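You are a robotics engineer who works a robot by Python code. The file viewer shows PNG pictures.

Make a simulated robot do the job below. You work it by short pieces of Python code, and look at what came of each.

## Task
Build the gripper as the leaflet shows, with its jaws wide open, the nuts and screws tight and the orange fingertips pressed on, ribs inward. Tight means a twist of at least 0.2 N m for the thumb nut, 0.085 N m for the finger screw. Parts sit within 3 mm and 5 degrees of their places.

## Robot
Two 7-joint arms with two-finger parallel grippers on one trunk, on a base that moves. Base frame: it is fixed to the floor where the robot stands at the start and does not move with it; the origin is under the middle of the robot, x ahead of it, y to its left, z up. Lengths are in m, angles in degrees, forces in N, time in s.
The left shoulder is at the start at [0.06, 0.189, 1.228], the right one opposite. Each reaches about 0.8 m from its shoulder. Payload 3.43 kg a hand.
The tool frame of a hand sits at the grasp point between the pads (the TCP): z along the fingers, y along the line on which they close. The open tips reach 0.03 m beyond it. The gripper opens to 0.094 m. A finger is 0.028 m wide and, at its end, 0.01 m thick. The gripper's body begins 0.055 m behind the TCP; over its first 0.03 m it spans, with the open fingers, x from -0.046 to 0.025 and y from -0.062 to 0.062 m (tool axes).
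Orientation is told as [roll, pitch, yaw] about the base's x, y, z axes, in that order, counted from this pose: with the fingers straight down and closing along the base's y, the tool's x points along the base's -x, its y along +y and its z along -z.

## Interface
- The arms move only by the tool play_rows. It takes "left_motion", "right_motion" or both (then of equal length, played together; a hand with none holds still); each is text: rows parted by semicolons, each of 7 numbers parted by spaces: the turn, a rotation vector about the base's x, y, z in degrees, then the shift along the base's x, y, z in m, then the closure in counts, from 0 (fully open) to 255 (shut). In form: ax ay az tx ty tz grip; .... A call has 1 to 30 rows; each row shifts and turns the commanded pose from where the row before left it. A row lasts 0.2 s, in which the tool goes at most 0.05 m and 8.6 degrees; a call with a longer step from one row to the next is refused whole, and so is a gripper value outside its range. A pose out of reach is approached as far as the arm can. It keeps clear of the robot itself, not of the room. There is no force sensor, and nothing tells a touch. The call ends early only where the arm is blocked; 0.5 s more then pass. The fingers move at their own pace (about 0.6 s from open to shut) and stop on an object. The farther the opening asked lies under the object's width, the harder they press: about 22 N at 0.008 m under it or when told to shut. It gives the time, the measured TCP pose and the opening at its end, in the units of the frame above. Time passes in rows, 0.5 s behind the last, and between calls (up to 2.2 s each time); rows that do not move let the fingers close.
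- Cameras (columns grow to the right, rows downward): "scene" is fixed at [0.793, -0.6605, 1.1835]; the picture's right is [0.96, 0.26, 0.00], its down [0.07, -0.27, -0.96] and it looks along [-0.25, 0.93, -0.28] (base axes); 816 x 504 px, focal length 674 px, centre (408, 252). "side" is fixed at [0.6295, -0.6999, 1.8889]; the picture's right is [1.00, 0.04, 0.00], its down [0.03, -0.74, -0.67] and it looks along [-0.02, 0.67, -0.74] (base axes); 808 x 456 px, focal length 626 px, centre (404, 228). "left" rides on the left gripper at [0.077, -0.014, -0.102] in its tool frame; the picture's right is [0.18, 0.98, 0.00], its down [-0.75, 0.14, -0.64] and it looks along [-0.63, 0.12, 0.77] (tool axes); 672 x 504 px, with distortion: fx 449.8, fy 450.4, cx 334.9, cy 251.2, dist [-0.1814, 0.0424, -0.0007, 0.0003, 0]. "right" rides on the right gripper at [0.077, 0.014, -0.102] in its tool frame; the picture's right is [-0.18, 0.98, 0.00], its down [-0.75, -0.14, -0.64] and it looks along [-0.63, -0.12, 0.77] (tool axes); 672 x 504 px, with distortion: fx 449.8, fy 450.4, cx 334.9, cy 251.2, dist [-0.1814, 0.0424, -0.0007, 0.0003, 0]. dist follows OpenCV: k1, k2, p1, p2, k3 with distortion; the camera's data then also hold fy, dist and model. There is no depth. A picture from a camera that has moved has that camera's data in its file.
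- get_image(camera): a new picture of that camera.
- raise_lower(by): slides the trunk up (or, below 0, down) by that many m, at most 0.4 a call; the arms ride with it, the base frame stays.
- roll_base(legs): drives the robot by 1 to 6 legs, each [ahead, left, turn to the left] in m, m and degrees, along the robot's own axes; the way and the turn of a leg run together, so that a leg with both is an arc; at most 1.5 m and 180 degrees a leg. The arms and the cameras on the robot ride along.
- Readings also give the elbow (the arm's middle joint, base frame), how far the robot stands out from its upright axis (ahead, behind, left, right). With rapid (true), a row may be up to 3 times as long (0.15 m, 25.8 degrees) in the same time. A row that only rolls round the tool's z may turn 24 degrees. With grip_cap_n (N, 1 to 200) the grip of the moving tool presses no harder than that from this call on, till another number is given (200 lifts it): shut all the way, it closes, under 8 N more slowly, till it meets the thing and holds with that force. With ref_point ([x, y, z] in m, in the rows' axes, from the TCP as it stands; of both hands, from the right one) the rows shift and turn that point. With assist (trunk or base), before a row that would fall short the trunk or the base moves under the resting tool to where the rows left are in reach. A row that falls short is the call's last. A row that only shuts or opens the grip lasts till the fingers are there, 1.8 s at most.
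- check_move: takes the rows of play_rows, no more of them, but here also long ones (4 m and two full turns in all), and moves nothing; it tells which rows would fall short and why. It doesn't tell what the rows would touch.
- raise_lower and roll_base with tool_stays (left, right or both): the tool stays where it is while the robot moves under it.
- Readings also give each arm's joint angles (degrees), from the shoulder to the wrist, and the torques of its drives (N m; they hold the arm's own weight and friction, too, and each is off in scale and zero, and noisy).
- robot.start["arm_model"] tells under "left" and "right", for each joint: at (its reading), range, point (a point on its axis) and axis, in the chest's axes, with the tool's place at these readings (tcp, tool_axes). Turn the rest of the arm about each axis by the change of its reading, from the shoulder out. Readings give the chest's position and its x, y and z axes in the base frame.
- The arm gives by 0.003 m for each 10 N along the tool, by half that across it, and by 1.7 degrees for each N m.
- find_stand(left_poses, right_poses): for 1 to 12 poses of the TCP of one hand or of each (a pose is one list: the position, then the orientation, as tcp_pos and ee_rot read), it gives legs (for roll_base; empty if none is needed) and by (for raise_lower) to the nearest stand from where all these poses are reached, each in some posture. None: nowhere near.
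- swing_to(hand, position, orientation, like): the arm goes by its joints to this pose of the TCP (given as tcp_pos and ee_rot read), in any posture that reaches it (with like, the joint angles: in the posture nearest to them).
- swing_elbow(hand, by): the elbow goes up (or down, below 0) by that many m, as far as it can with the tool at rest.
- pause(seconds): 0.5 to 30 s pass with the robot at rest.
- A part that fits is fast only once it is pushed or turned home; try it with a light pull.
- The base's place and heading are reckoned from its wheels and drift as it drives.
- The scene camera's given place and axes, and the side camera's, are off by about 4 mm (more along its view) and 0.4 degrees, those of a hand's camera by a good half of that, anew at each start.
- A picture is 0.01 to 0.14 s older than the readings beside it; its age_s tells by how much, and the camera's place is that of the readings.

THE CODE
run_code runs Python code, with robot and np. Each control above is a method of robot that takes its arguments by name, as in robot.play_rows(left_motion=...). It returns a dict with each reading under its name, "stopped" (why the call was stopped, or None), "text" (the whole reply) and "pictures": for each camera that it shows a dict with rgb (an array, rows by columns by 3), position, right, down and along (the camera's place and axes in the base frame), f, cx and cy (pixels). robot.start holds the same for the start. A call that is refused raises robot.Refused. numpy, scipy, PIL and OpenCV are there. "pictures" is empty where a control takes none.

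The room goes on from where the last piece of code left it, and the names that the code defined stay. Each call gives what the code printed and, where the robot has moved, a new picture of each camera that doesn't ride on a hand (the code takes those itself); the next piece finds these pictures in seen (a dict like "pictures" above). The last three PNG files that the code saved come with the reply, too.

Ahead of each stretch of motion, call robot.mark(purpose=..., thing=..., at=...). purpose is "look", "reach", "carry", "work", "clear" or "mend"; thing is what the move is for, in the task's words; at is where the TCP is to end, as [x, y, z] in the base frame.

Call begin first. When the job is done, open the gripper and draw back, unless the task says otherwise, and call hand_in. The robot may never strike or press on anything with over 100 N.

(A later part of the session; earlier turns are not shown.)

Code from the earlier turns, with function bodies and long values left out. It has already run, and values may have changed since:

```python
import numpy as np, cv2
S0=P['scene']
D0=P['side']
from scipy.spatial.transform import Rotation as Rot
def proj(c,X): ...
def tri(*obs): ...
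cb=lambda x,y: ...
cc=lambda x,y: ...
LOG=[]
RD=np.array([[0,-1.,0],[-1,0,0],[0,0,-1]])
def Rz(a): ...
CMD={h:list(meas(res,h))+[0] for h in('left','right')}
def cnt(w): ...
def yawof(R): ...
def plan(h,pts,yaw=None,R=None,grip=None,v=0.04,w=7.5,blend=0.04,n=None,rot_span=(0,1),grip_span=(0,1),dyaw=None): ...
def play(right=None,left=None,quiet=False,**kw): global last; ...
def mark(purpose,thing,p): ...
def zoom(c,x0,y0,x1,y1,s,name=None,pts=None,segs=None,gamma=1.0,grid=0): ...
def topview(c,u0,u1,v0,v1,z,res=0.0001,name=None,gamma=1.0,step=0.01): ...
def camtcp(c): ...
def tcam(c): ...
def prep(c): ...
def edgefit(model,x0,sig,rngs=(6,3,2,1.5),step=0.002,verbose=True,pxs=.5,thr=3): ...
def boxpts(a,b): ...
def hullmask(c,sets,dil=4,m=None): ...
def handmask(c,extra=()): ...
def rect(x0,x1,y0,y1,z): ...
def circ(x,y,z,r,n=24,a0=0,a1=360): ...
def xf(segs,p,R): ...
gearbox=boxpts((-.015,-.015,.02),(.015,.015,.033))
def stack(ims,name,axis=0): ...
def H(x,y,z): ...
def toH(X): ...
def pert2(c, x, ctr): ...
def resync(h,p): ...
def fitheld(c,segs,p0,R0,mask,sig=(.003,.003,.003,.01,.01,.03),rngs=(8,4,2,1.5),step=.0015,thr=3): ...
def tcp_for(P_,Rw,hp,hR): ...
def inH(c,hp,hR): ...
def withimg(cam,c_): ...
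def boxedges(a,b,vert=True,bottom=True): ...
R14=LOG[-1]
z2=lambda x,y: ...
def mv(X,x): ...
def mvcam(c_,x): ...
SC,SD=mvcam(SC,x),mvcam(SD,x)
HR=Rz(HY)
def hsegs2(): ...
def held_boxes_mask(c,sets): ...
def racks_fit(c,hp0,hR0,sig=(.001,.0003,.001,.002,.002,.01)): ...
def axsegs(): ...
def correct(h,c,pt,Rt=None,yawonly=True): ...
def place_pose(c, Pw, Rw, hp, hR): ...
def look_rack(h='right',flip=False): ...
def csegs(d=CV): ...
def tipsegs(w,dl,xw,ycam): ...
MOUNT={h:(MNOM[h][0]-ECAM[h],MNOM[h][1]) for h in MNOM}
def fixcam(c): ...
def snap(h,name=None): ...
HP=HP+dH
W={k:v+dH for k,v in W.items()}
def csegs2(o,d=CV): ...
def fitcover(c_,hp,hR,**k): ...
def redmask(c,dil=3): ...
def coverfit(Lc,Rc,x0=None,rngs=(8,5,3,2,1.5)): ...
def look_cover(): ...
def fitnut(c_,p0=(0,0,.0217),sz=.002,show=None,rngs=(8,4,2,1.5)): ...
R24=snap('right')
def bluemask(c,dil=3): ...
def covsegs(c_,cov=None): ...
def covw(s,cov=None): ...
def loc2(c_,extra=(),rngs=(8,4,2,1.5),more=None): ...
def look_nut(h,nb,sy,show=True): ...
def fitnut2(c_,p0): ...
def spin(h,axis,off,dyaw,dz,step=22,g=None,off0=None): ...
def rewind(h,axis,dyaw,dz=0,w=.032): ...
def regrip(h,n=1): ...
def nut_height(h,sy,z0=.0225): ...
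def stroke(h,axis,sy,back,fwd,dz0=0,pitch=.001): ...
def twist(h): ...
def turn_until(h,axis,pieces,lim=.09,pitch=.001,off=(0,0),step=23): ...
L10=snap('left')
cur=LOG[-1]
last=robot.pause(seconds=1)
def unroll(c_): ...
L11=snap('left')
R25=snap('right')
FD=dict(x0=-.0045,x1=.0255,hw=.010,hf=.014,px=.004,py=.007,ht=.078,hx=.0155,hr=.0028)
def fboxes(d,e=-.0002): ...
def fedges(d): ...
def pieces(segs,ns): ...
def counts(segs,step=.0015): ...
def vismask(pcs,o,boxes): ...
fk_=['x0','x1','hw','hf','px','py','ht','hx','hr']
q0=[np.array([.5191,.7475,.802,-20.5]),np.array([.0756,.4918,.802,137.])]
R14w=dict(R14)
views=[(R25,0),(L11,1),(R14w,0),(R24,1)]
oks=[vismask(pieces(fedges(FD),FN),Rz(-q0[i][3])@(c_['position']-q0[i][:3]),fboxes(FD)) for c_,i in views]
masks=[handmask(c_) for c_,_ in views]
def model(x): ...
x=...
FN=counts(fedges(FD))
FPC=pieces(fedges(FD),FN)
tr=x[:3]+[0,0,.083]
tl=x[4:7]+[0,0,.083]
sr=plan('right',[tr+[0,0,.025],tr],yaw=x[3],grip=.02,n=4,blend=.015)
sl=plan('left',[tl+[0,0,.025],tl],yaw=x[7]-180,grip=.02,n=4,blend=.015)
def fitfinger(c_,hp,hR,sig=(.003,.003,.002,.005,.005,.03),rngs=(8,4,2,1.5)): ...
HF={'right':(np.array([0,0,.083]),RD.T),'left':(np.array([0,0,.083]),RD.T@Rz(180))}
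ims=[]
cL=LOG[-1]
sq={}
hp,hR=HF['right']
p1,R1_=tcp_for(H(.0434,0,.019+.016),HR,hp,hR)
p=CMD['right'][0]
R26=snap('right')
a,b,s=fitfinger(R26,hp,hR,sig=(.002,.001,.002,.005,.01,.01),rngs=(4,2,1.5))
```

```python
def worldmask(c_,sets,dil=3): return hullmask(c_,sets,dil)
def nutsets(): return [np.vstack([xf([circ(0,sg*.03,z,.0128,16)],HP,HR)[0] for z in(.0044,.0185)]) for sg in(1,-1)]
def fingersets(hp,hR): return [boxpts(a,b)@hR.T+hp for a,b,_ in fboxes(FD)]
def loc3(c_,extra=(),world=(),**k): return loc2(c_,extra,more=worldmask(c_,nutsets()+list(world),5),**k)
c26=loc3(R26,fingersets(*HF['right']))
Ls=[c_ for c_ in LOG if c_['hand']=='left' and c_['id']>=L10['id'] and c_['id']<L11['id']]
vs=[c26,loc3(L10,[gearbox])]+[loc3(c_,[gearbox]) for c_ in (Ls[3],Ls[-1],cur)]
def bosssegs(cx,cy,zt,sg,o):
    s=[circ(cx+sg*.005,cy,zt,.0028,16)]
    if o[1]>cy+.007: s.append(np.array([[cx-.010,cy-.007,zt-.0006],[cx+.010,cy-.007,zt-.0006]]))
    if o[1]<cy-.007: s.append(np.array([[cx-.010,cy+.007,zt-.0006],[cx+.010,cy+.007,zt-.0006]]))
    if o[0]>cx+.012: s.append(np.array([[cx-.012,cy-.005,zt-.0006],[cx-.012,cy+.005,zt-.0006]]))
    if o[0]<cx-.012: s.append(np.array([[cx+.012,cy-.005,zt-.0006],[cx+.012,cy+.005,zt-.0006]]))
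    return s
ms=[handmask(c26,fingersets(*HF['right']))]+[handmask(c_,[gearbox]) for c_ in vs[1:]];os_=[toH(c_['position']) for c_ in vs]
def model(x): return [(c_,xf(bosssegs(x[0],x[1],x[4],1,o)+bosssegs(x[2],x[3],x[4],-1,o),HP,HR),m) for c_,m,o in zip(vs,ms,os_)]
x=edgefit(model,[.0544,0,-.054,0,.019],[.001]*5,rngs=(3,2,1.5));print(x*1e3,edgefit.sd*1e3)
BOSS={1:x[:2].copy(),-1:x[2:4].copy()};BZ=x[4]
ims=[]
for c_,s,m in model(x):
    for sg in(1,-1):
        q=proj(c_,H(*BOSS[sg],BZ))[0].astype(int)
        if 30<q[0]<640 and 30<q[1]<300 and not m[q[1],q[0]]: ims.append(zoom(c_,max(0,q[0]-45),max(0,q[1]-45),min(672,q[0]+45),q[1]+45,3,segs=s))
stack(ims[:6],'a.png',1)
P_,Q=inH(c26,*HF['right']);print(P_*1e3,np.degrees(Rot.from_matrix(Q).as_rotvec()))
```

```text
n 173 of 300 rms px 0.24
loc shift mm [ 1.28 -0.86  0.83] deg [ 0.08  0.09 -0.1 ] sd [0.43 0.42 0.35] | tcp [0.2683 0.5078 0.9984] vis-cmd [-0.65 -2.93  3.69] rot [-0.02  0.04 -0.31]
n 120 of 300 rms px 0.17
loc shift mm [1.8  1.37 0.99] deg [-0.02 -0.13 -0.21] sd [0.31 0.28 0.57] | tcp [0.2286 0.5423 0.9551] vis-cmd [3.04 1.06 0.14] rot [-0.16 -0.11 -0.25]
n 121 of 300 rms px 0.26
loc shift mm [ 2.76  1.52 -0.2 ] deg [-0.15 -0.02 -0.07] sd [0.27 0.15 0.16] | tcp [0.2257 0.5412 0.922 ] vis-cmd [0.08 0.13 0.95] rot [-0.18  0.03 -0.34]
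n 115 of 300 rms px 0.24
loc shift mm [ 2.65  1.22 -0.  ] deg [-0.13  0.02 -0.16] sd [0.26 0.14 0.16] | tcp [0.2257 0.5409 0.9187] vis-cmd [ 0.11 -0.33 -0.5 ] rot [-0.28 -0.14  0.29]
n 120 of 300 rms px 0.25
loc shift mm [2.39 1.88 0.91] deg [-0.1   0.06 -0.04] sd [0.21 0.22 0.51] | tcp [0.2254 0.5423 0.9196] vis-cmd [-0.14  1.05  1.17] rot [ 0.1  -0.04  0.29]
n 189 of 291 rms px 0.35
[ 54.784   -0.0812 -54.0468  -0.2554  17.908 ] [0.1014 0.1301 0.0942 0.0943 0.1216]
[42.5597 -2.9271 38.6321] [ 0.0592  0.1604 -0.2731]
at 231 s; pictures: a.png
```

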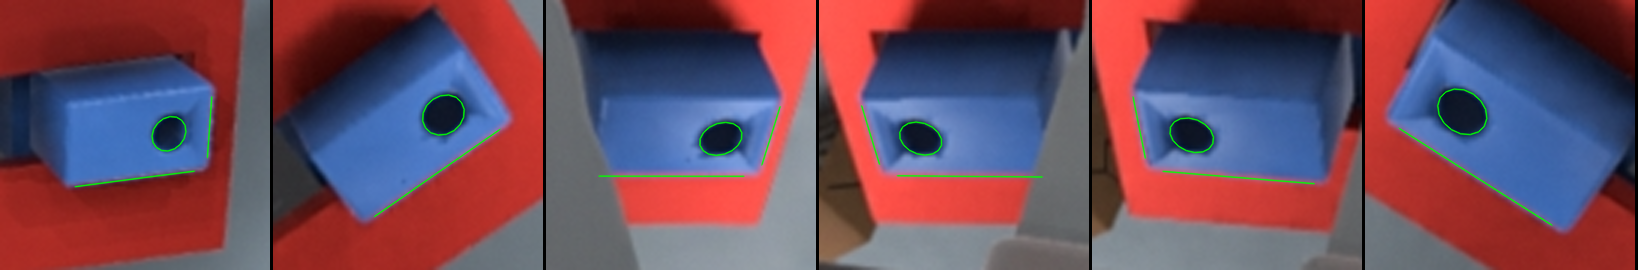

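```python
def finger_to(h,c,z,n=3,dx=0,dy=0):
    sg=1 if h=='right' else -1;hp,hR=HF[h]
    p1,Rt=place_pose(c,H(BOSS[sg][0]-sg*.011+dx,BOSS[sg][1]+dy,z),HR@Rz(0 if sg==1 else 180),hp,hR);Rc=correct(h,c,p1,Rt)
    p=CMD[h][0];mid=[np.r_[p1[:2],p1[2]+.4*(p[2]-p1[2])]] if n>2 else []
    play(**{h:plan(h,mid+[p1],R=Rc,n=n,blend=.005)})
PLACED=[]
def look_finger(h,show=True):
    sg=1 if h=='right' else -1;c_=snap(h);hp,hR=HF[h]
    a,b,s=fitfinger(c_,hp,hR,sig=(.0015,.0005,.0015,.004,.008,.008),rngs=(4,2,1.5))
    c=loc3(c_,fingersets(hp,hR),PLACED);P_,Q=inH(c,a,b);Q=Q@Rz(0 if sg==1 else 180)
    print('foot rel boss',np.round((P_-[BOSS[sg][0]-sg*.011,BOSS[sg][1],BZ])*1e3,2),np.round(np.degrees(Rot.from_matrix(Q).as_rotvec()),2))
    if show: zoom(c,250,60,420,190,6,'a.png',gamma=.7,segs=xf(s,c['vp']+c['vR']@a,c['vR']@b)+xf(rect(BOSS[sg][0]-.012,BOSS[sg][0]+.012,BOSS[sg][1]-.007,BOSS[sg][1]+.007,.0044),HP,HR))
    return c
finger_to('right',c26,BZ+.002)
c=look_finger('right')
```

```text
right cmd [0.2696 0.5107 0.9797] yaw 0.1 meas-cmd mm [ 0.3  0.3 -2.6] deg [-0.4  -0.1   0.05] open 0.0084 q [-26.0, 38.7, 4.4, 122.7, 0.4, 14.4, 24.8] tq [1.49, -14.48, -8.88, -2.16, -0.11, -0.25, 0.1] chestz 1.2218
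n 101 of 281 rms px 0.41
held p mm [-0.57  0.23 81.82] rot deg [-0.02 -0.33 -0.09] sd [0.32 0.14 0.76] [0.21 0.38 0.35]
n 188 of 300 rms px 0.27
loc shift mm [0.89 0.11 1.24] deg [ 0.14  0.05 -0.08] sd [0.36 0.34 0.33] | tcp [0.2702 0.5102 0.9787] vis-cmd [ 0.63 -0.47 -0.98] rot [-0.19  0.02 -0.06]
foot rel boss [ 0.62 -0.56  0.96] [0.21 0.16 0.33]
at 232 s; pictures: scene, side, a.png
```

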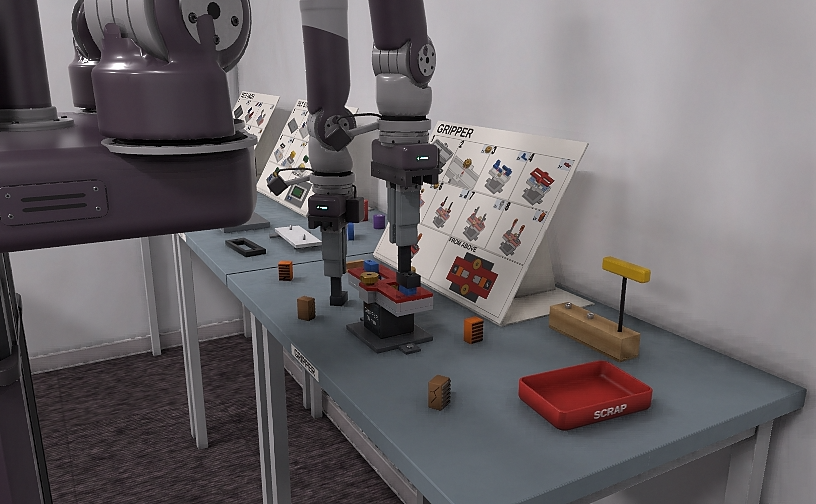

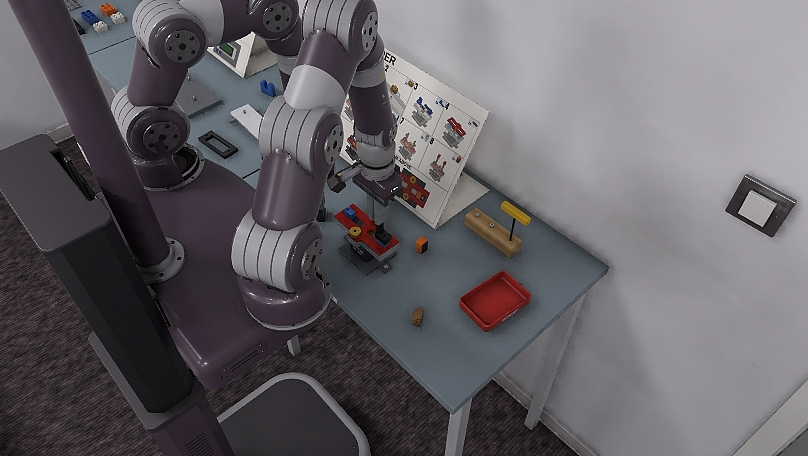

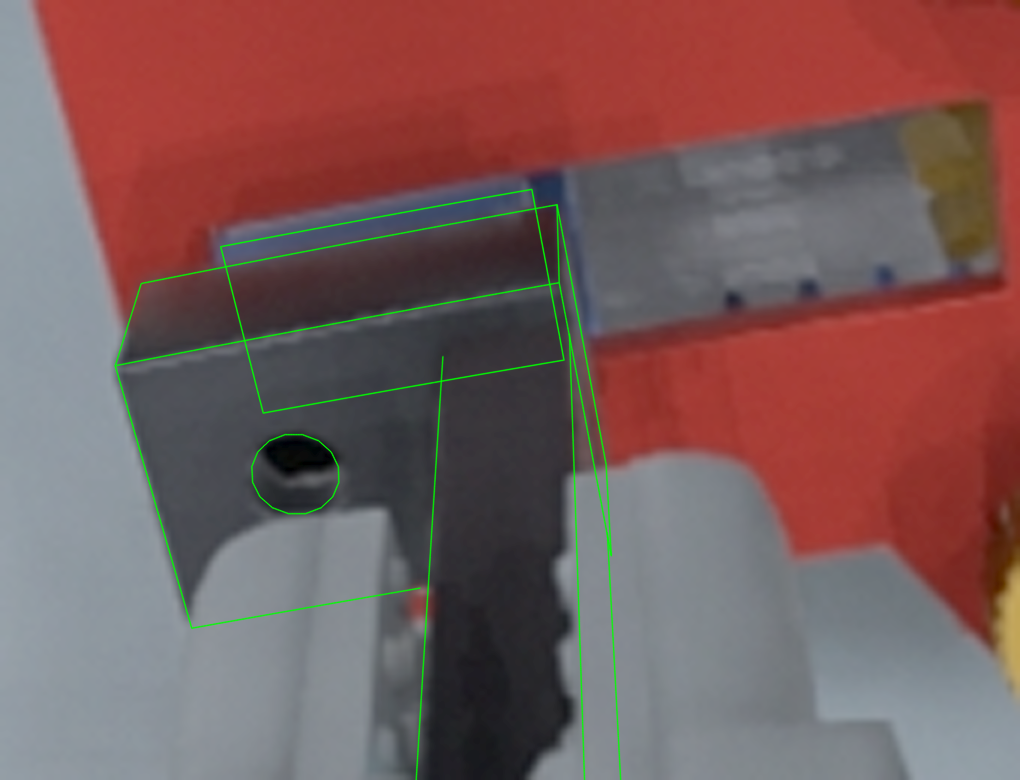

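```python
resync('right',c['vp']);p,R,g=CMD['right'];p=p+[-.0005,.0005,0]
play([(p+[0,0,-d],R,g) for d in(0,.0015,.003,.005)])
c=look_finger('right',show=False)
```

```text
right cmd [0.2697 0.5107 0.9737] yaw 0.1 meas-cmd mm [-1.3  0.8 -0. ] deg [-0.5  -0.2   0.05] open 0.0084 q [-26.3, 39.7, 4.6, 122.0, 0.2, 14.2, 25.2] tq [0.8, -15.22, -9.98, -3.58, -0.01, -0.44, 0.06] chestz 1.2219
n 97 of 281 rms px 0.36
held p mm [-0.39  0.22 81.91] rot deg [-0.03 -0.13 -0.18] sd [0.33 0.13 0.82] [0.2  0.37 0.33]
n 180 of 300 rms px 0.26
loc shift mm [ 0.42 -1.54  1.2 ] deg [ 0.15  0.1  -0.12] sd [0.34 0.33 0.32] | tcp [0.2687 0.5105 0.9737] vis-cmd [-0.99 -0.17 -0.06] rot [-0.38 -0.11 -0.1 ]
foot rel boss [-0.67 -0.68 -4.18] [-0.17  0.04  0.39]
at 233 s; pictures: scene, side
```

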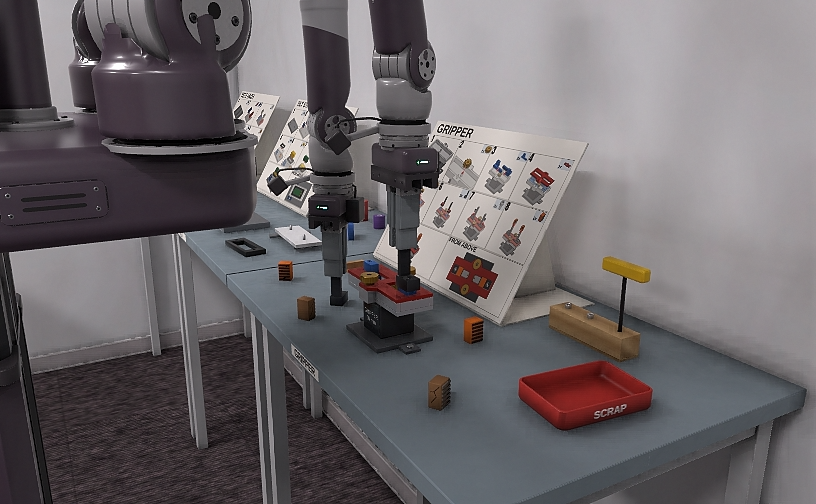

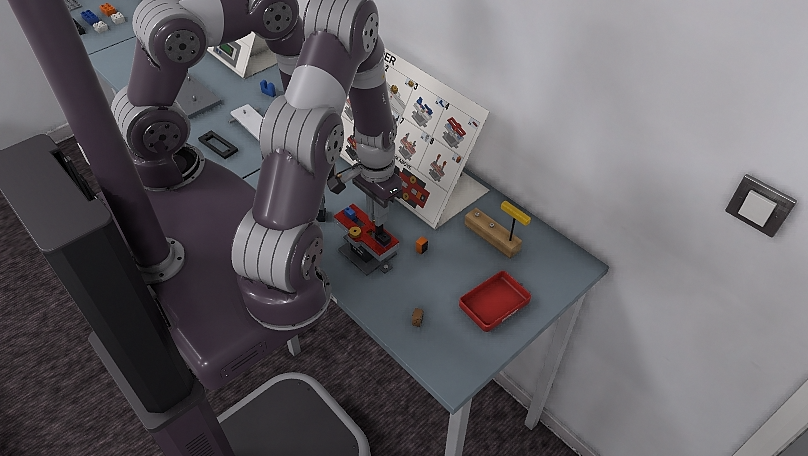

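```python
p,R,g=CMD['right'];p=p+[.0005,0,0]
play([(p+[0,0,-d],R,g) for d in(.002,.004,.006)])
c=look_finger('right',show=False)
s_=snap('scene');zoom(s_,375,240,440,310,9,'a.png',gamma=.6)
```

```text
right cmd [0.2702 0.5107 0.9677] yaw 0.1 meas-cmd mm [-2.5  1.5  2.4] deg [-0.3  -0.3   0.05] open 0.0083 q [-26.3, 40.2, 4.8, 121.6, -0.3, 13.8, 25.7] tq [1.67, -11.86, -6.67, -1.94, -0.08, -0.58, 0.08] chestz 1.222
n 108 of 281 rms px 0.32
held p mm [ 0.68 -0.03 81.57] rot deg [ 0.05  0.3  -0.13] sd [0.28 0.12 0.72] [0.2  0.36 0.31]
n 185 of 300 rms px 0.24
loc shift mm [ 0.49 -1.38  0.71] deg [ 0.12  0.08 -0.07] sd [0.33 0.31 0.3 ] | tcp [0.2685 0.5109 0.9709] vis-cmd [-1.72  0.23  3.21] rot [-0.07 -0.11 -0.12]
foot rel boss [-0.65 -0.9  -6.57] [-0.29 -0.04  0.32]
at 234 s; pictures: scene, side, a.png
```

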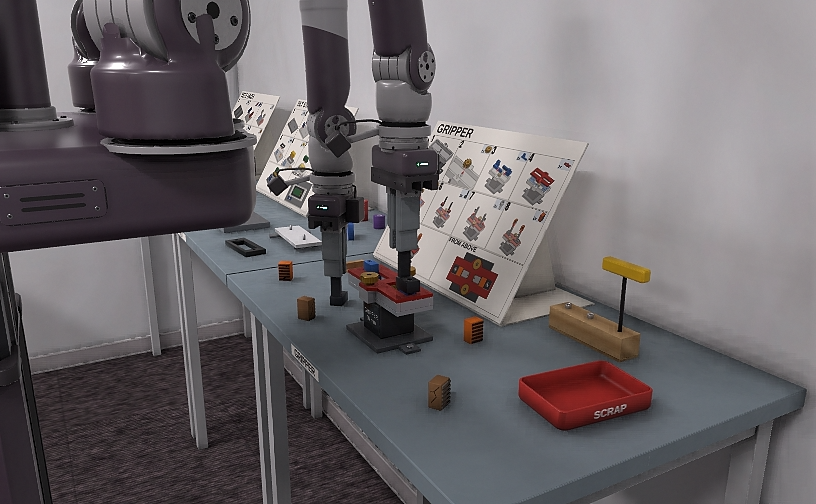

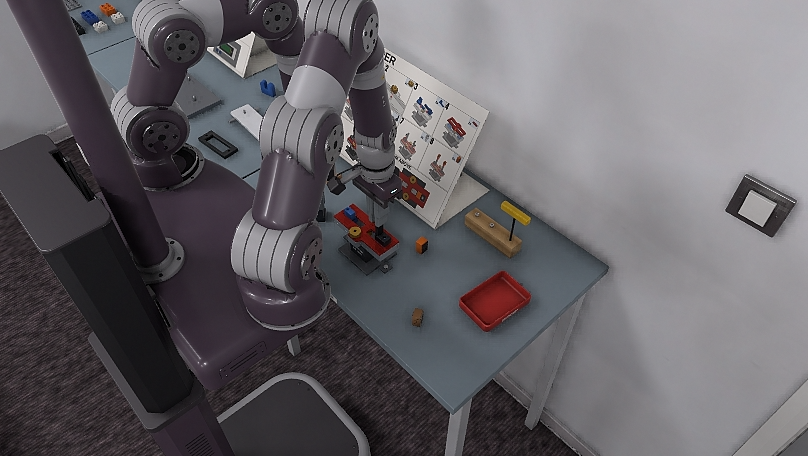

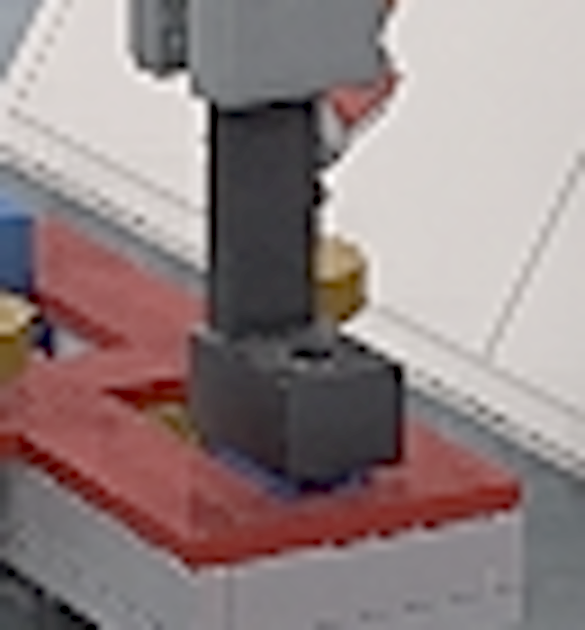

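```python
hp,hR=HF['right'];t=tcam(R26)
a=zoom(t,280,120,320,160,14,segs=xf([circ(.016,0,.0147-d,.003,24) for d in(0,.004,.008)],hp,hR),gamma=.6)
cl=[c_ for c_ in LOG if c_['hand']=='right'][-1]
b=zoom(cl,280,120,320,160,14,gamma=.4)
SCi=withimg(SC,s_);prep(SCi);cs_=covw(covsegs(SCi))
mk=bluemask(SCi,1)|hullmask(SCi,nutsets()+[H(0,0,0)+boxpts((.039,-.011,.005),(.071,.011,.1))],1)
xs=edgefit(lambda x:[(pert2(SCi,x,HP),cs_,mk)],[0]*6,[.002]*3+[.002]*3,rngs=(3,2,1.5));print(xs*1e3)
SCl=pert2(SCi,xs,HP)
fp=H(BOSS[1][0]-.011,BOSS[1][1],BZ-.008);ok=vismask(FPC,SCl['position']-fp,fboxes(FD));ok&=FPC[:,0,2]<.045
xq=edgefit(lambda x:[(SCl,xf(FPC[ok],fp+x,HR),None)],[0,0,0],[.0005,.0005,.003],rngs=(2,1.5,1.2),thr=2);print('depth',-8+xq[2]*1e3,xq,edgefit.sd)
stack([a,b,zoom(SCl,380,255,440,310,10,gamma=.6,segs=cs_+xf(FPC[ok],fp+xq,HR))],'a.png',1)
```

```text
n 155 of 300 rms px 0.30
[ 0.6428 -0.2766 -1.2361  0.8592 -0.0577 -0.473 ]
n 172 of 185 rms px 0.29
depth -9.138994757863845 [ 0.0002  0.0003 -0.0011] [0.0004 0.0003 0.0003]
at 234 s; pictures: a.png
```

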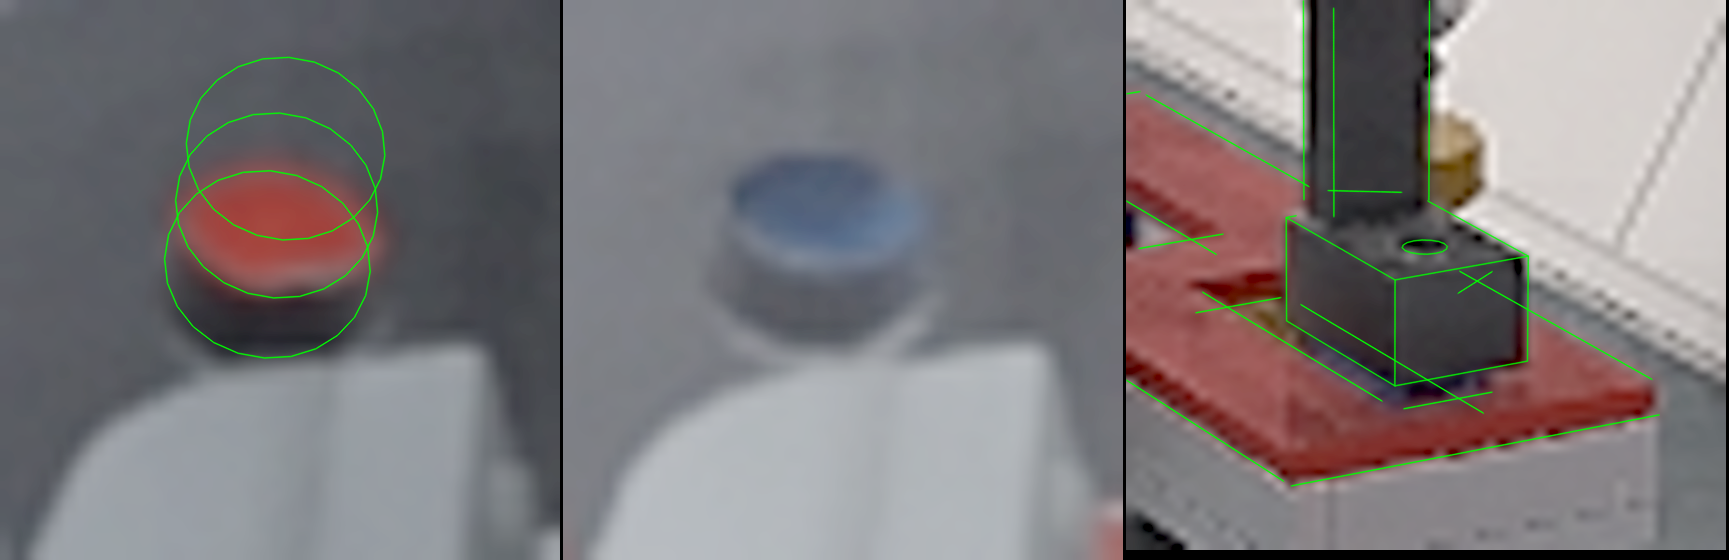

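```python
d_=snap('side')
for n,(a,b) in dict(hL=(cb(782,88),cc(1056,302)),hR=(cb(944,143),cc(1148,364))).items(): print(n,tri((SC,a),(SD,b)))
print(W['keyhole'],W['keytop'],W['scr1'],W['scr2'],W['wFL'],W['wFR'],W['wBR'])
def hsg(x):
    return xf(boxedges((-x[4],-x[5],-x[6]),(x[4],x[5],0)),x[:3],Rz(x[3]))
x0=[.433,.752,.927,0,.036,.008,.016]
S0w,D0w=withimg(SC,S0),withimg(SD,D0)
stack([zoom(S0w,590,245,665,345,7,segs=hsg(x0)),zoom(D0w,490,190,545,250,11,segs=hsg(x0)),zoom(R25,472,0,672,200,3,segs=hsg(x0))],'a.png',1)
```

```text
hL (array([0.4044, 0.7458, 0.9243]), [array([ 0.9, -0.1]), array([-0.6,  0.1])])
hR (array([0.4665, 0.7507, 0.9217]), [array([-0.6,  0.1]), array([ 0.3, -0. ])])
[0.4342 0.7504 0.8341] [0.4331 0.7522 0.9267] [0.3347 0.7494 0.8411] [0.3796 0.7494 0.8409] [0.3146 0.7327 0.8338] [0.4542 0.7328 0.8342] [0.4541 0.7668 0.8352]
at 234 s; pictures: a.png
```

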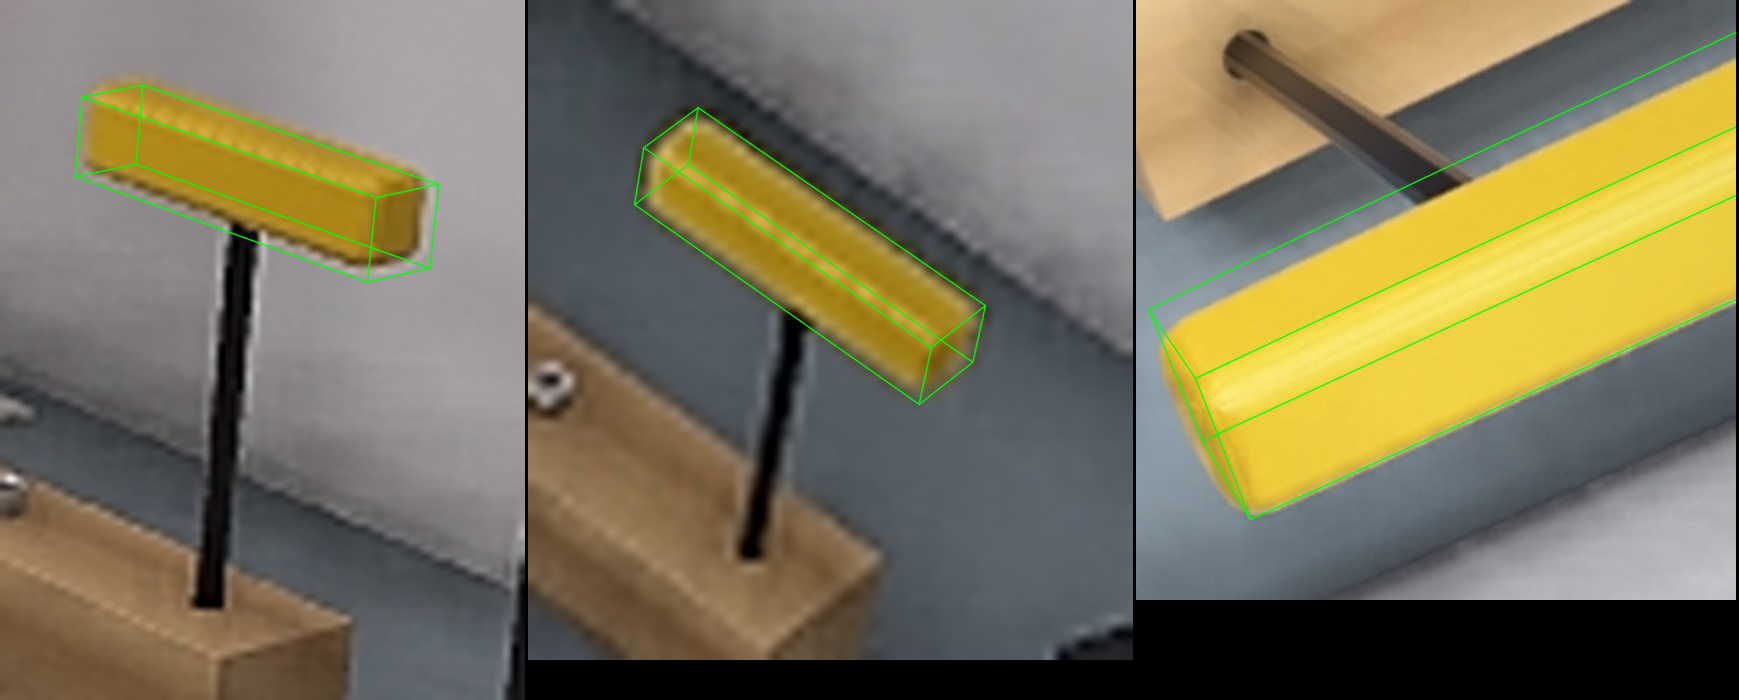

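```python
p,R,g=CMD['right'];p=p+[-.0008,0,.002]
mark('clear','right black finger',p+[0,0,.05])
play([(p,R,g),(p,R,cnt(.022)),(p,R,cnt(.022))],quiet=True)
mark('reach','first finger screw',[.3407,.7495,.866])
play(plan('right',[p+[0,0,.055],[.345,.66,1.02],[.342,.7495,.97],[.342,.7495,.915]],yaw=90,grip=.022,blend=.03,rot_span=(.15,.8),w=8.4))
PLACED=[H(BOSS[1][0]-.011,0,.0088)+boxpts(a,b) for a,b,_ in fboxes(FD)]
hp,hR=HF['left'];hp=hp+[0,0,.001]
p1,R1_=tcp_for(H(BOSS[-1][0]+.011,BOSS[-1][1],BZ+.014),HR@Rz(180),hp,hR);p=CMD['left'][0];print(p1,yawof(R1_))
mark('carry','left black finger',p1-[0,0,.023])
play(left=plan('left',[[p[0],p[1],1.012],[p1[0],p1[1],1.012],p1],yaw=yawof(R1_),blend=.03,v=.03,rot_span=(.1,.8)))
c=look_finger('left',show=False)
R27=snap('right')
stack([zoom(c,150,0,520,300,2,gamma=.7),zoom(R27,150,0,520,300,2)],'a.png',1)
```

```text
right cmd [0.342  0.7495 0.915 ] yaw 90.0 meas-cmd mm [-1.3  1.2  0.7] deg [-0.2  0.  -0.1] open 0.0222 q [-8.3, 78.1, -7.0, 59.8, -0.1, 49.1, -82.2] tq [0.7, -22.99, -12.59, -4.63, -0.08, -0.07, 0.08] chestz 1.2214
[0.1823 0.5112 0.9912] -8.543784630567761e-05
left cmd [0.1823 0.5112 0.9912] yaw -0.0 meas-cmd mm [ 2.8  2.4 -2.6] deg [0.1 0.1 0. ] open 0.0084 q [-26.1, 17.1, 39.5, 101.3, -0.1, 21.9, 27.0] tq [0.76, -10.14, -8.26, -1.97, 0.12, 0.06, 0.0] chestz 1.2215
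n 103 of 281 rms px 0.35
held p mm [-0.1  -0.59 80.43] rot deg [-0.07 -0.17 -0.1 ] sd [0.32 0.13 0.8 ] [0.21 0.36 0.32]
n 153 of 300 rms px 0.29
loc shift mm [1.95 0.09 0.04] deg [ 0.04 -0.03 -0.3 ] sd [0.43 0.41 0.34] | tcp [0.1855 0.5123 0.9898] vis-cmd [ 3.21  1.07 -1.4 ] rot [ 0.07 -0.06 -0.29]
foot rel boss [ 3.74  1.47 13.43] [ 0.37 -0.15 -0.19]
at 243 s; pictures: scene, side, a.png
```

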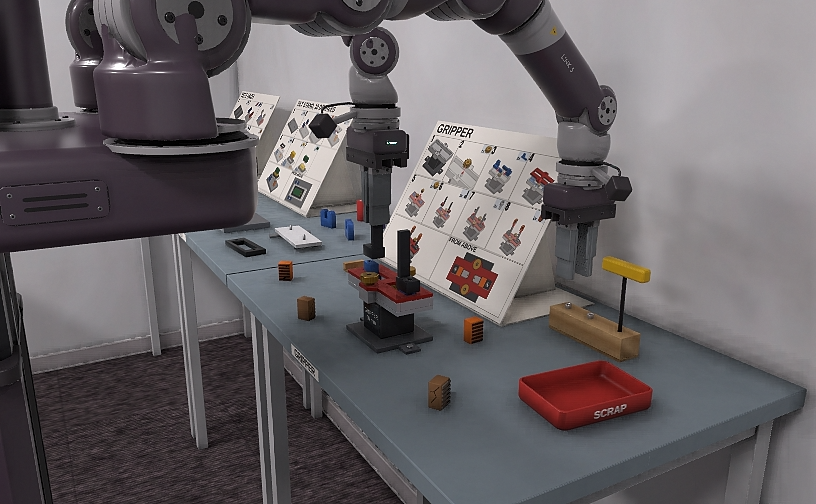

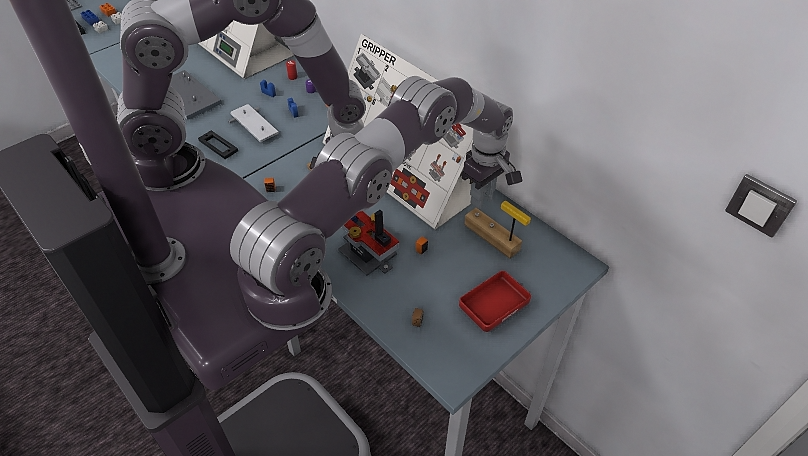

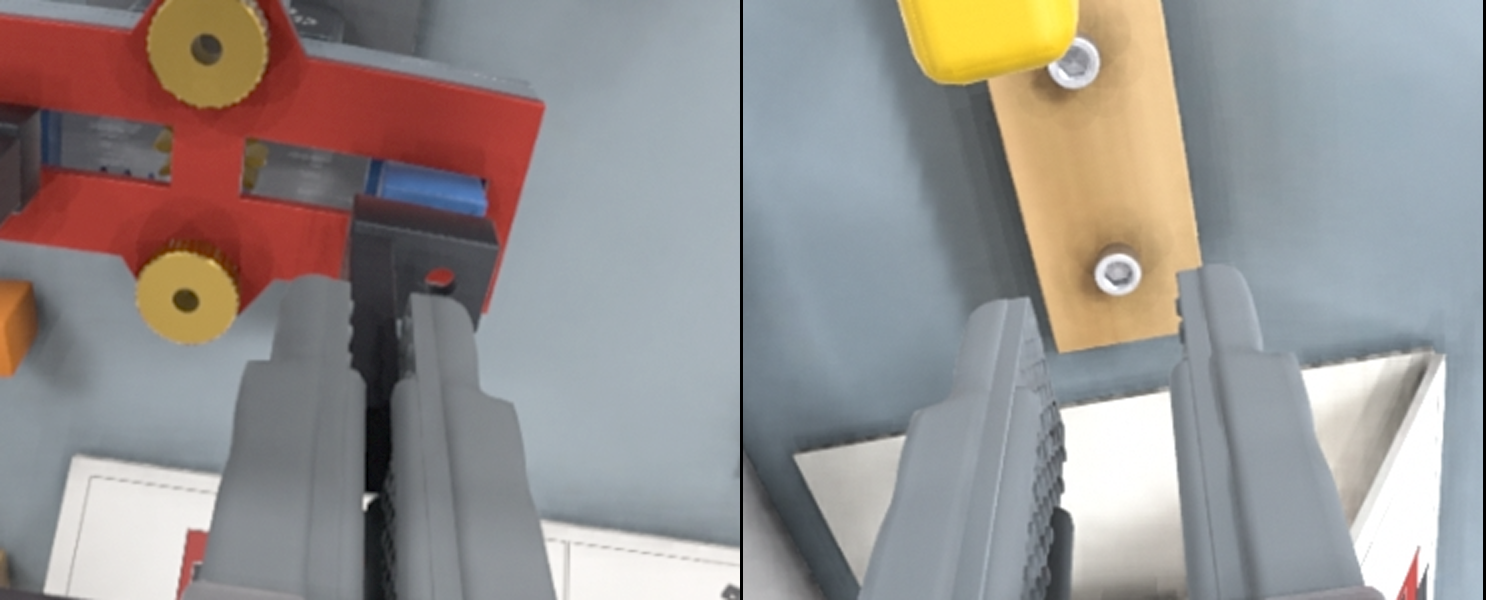

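```python
HF['left']=(np.array([-.0001,-.0005,.0804]),HF['left'][1])
finger_to('left',c,BZ+.004,dy=-.0007)
c=look_finger('left',show=False)
def scene_finger(sg,z0):
    s_=snap('scene');S_=withimg(SCl,s_);prep(S_);Rw=HR@Rz(0 if sg==1 else 180)
    fp=H(BOSS[sg][0]-sg*.011,BOSS[sg][1],BZ+z0);ok=vismask(FPC,Rw.T@(S_['position']-fp),fboxes(FD));ok&=FPC[:,0,2]<.045
    mk=hullmask(S_,PLACED,1) if sg==-1 else None
    xq=edgefit(lambda x:[(S_,xf(FPC[ok],fp+x,Rw),mk)],[0,0,0],[.0005,.001,.003],rngs=(3,2,1.5,1.2),thr=2);print('scene: foot rel boss',(xq+[0,0,z0])*1e3,edgefit.sd*1e3)
    return zoom(S_,345,225,405,290,9,gamma=.6,segs=xf(FPC[ok],fp+xq,Rw))
stack([scene_finger(-1,.002),zoom(c,270,60,440,190,4.5,gamma=.7)],'a.png',1)
```

```text
left cmd [0.1819 0.5101 0.9803] yaw 0.3 meas-cmd mm [-0.3  0.3 -0.2] deg [-0.1  -0.   -0.39] open 0.0084 q [-25.8, 17.8, 40.4, 101.5, 0.0, 20.3, 26.5] tq [-0.14, -10.22, -8.33, -1.72, -0.06, 0.13, 0.03] chestz 1.2214
n 102 of 281 rms px 0.37
held p mm [ 0.03 -0.59 79.88] rot deg [ 0.04 -0.38  0.05] sd [0.34 0.13 0.83] [0.21 0.37 0.33]
n 161 of 300 rms px 0.27
loc shift mm [2.12 0.02 0.9 ] deg [ 0.04 -0.02 -0.26] sd [0.39 0.38 0.35] | tcp [0.1815 0.5096 0.9811] vis-cmd [-0.4  -0.56  0.78] rot [-0.04  0.02 -0.59]
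foot rel boss [-0.43 -1.55  5.3 ] [ 0.47 -0.18 -0.35]
n 155 of 166 rms px 0.27
scene: foot rel boss [-0.0759 -0.8209  1.8982] [0.4851 0.3073 0.3109]
at 245 s; pictures: scene, side, a.png
```

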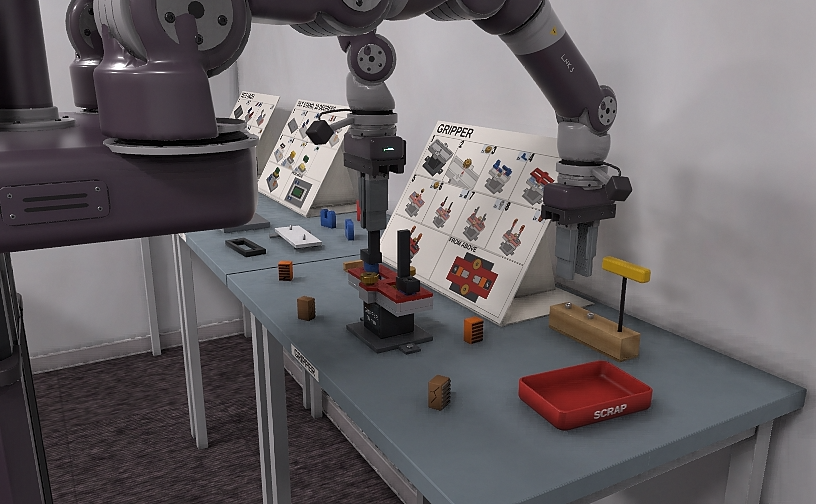

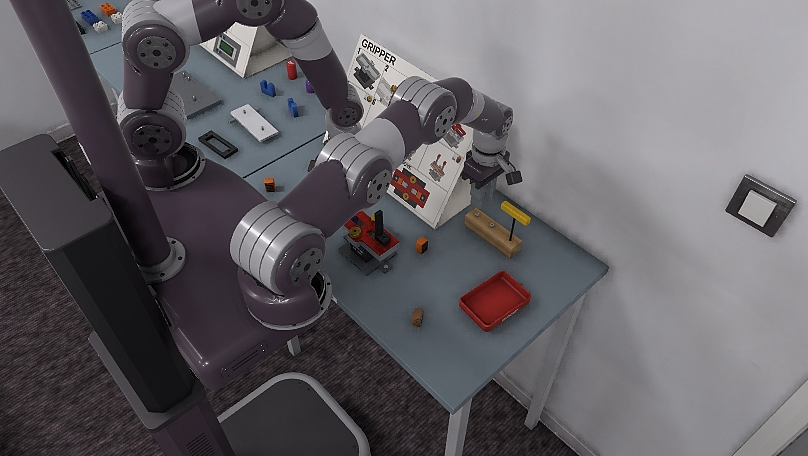

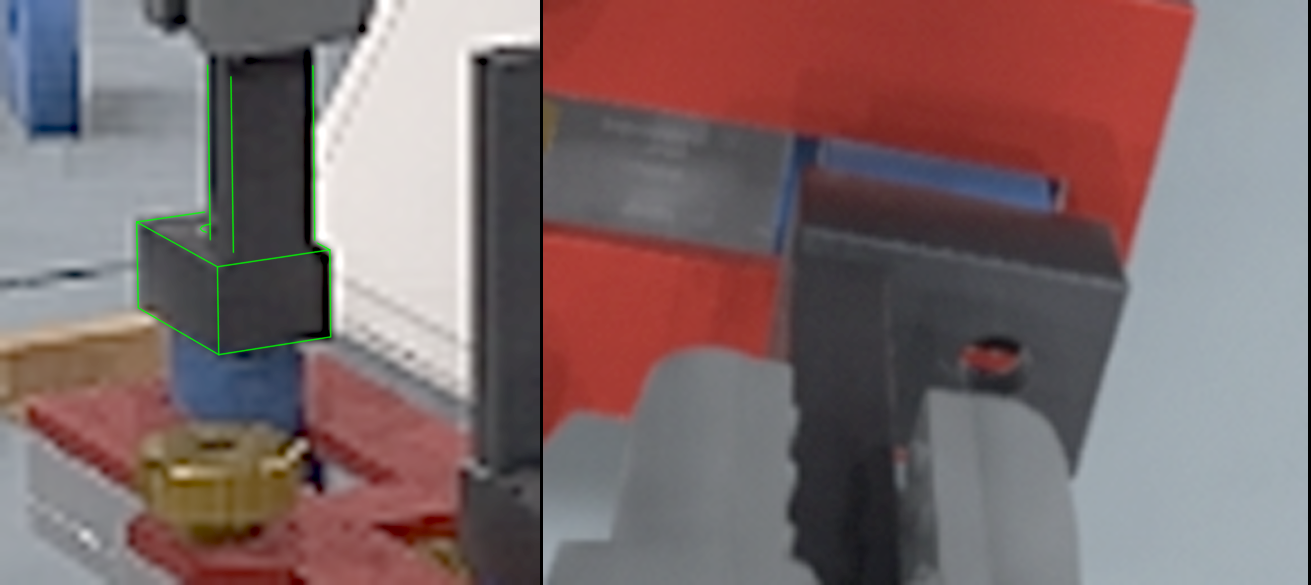

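```python
resync('left',c['vp']);p,R,g=CMD['left'];p=p+[.0006,.0003,0];R=Rz(.3)@R
play(left=[(p+[0,0,-d],R,g) for d in(.0005,.002,.004,.006)])
c=look_finger('left',show=False);a=scene_finger(-1,-.004)
```

```text
left cmd [0.1821 0.5099 0.9751] yaw 0.6 meas-cmd mm [-0.8  3.2 -2.8] deg [-0.3   0.1  -0.29] open 0.0084 q [-25.7, 18.9, 40.7, 100.8, 0.0, 19.7, 26.9] tq [0.14, -9.98, -8.37, -1.84, 0.01, 0.07, -0.03] chestz 1.2214
n 92 of 281 rms px 0.41
held p mm [-0.21 -0.55 80.69] rot deg [-0.04 -0.18 -0.09] sd [0.36 0.14 0.87] [0.21 0.4  0.34]
n 155 of 300 rms px 0.27
loc shift mm [ 0.53 -0.4   0.71] deg [ 0.05  0.02 -0.22] sd [0.36 0.35 0.33] | tcp [0.182  0.5103 0.975 ] vis-cmd [-0.11  0.48 -0.09] rot [-0.1  -0.   -0.42]
foot rel boss [ 0.05 -0.62 -1.61] [ 0.21 -0.12  0.26]
n 159 of 166 rms px 0.25
scene: foot rel boss [-0.0122 -0.0914 -4.3338] [0.485  0.3103 0.286 ]
at 246 s; pictures: scene, side
```

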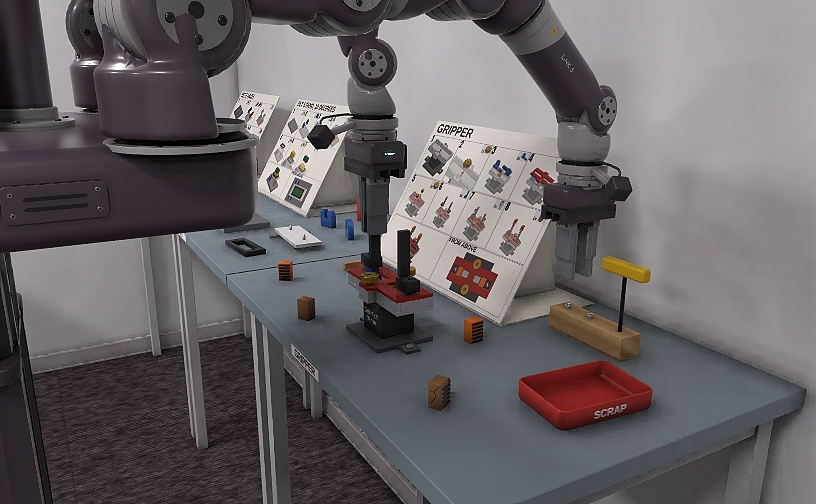

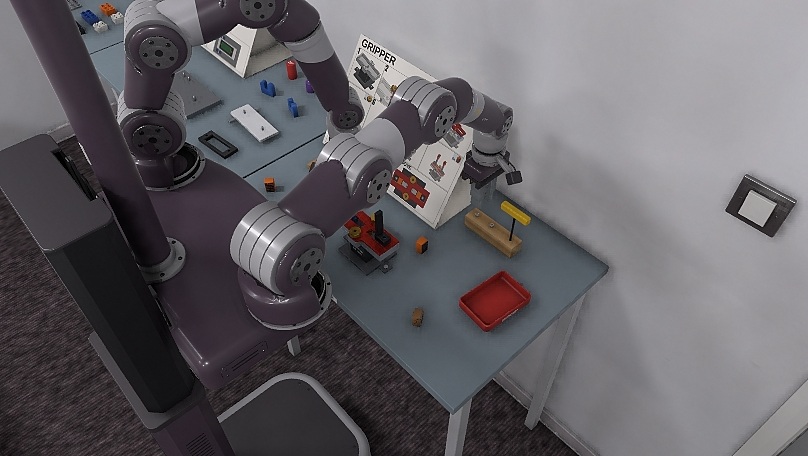

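```python
p,R,g=CMD['left']
play(left=[(p+[0,0,-d],R,g) for d in(.002,.0045,.0065)])
c=look_finger('left',show=False);a=scene_finger(-1,-.009)
p,R,g=CMD['left'];p=p+[0,0,.001]
mark('clear','left black finger',p+[0,0,.05])
play(left=[(p,R,g),(p,R,cnt(.022)),(p,R,cnt(.022))],quiet=True)
print(W['tipL'])
mark('reach','left orange fingertip',[W['tipL'][0],W['tipL'][1],.85])
play(left=plan('left',[p+[0,0,.055],[-.06,.47,1.0],[W['tipL'][0],W['tipL'][1],.905]],yaw=-42,grip=.04,blend=.03,rot_span=(.2,1),grip_span=(.3,1)))
L12=snap('left');b=scene_finger(-1,-.009)
stack([a,b,zoom(L12,270,60,420,190,4.5)],'a.png',1)
R27=snap('right')
stack([topview(R27,.322,.348,.737,.763,.841,.00005,step=.005),topview(R27,.367,.393,.737,.763,.841,.00005,step=.005)],'b.png',1)
```

```text
left cmd [0.1821 0.5099 0.9686] yaw 0.6 meas-cmd mm [ 0.1  1.9 -0.2] deg [-0.4   0.2  -0.29] open 0.0084 q [-25.7, 19.7, 41.0, 100.3, 0.0, 19.1, 26.9] tq [-0.46, -8.59, -7.49, -1.96, 0.05, -0.1, 0.02] chestz 1.2218
n 104 of 281 rms px 0.37
held p mm [-0.02 -0.46 80.39] rot deg [ 0.04 -0.15 -0.01] sd [0.32 0.15 0.81] [0.21 0.36 0.32]
n 155 of 300 rms px 0.27
loc shift mm [1.2  1.26 0.77] deg [ 0.06  0.   -0.25] sd [0.34 0.33 0.32] | tcp [0.1817 0.5098 0.9698] vis-cmd [-0.35 -0.02  1.22] rot [-0.14  0.04 -0.43]
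foot rel boss [-0.34 -1.37 -6.49] [ 0.14 -0.16  0.17]
n 160 of 166 rms px 0.28
scene: foot rel boss [-0.0699 -0.7305 -9.3887] [0.4848 0.3034 0.3217]
[-0.0908  0.4685  0.8339]
left cmd [-0.0908  0.4685  0.905 ] yaw -42.0 meas-cmd mm [-2.8  0.7 -0.2] deg [-0.14 -0.01  0.  ] open 0.0405 q [27.5, 25.4, 49.5, 101.4, -0.7, 3.7, -68.0] tq [0.19, -9.97, -7.0, -0.4, -0.01, 0.12, 0.02] chestz 1.2281
n 156 of 166 rms px 0.26
scene: foot rel boss [-0.0782 -0.7527 -9.1528] [0.4848 0.3031 0.3079]
at 251 s; pictures: scene, side, a.png, b.png
```

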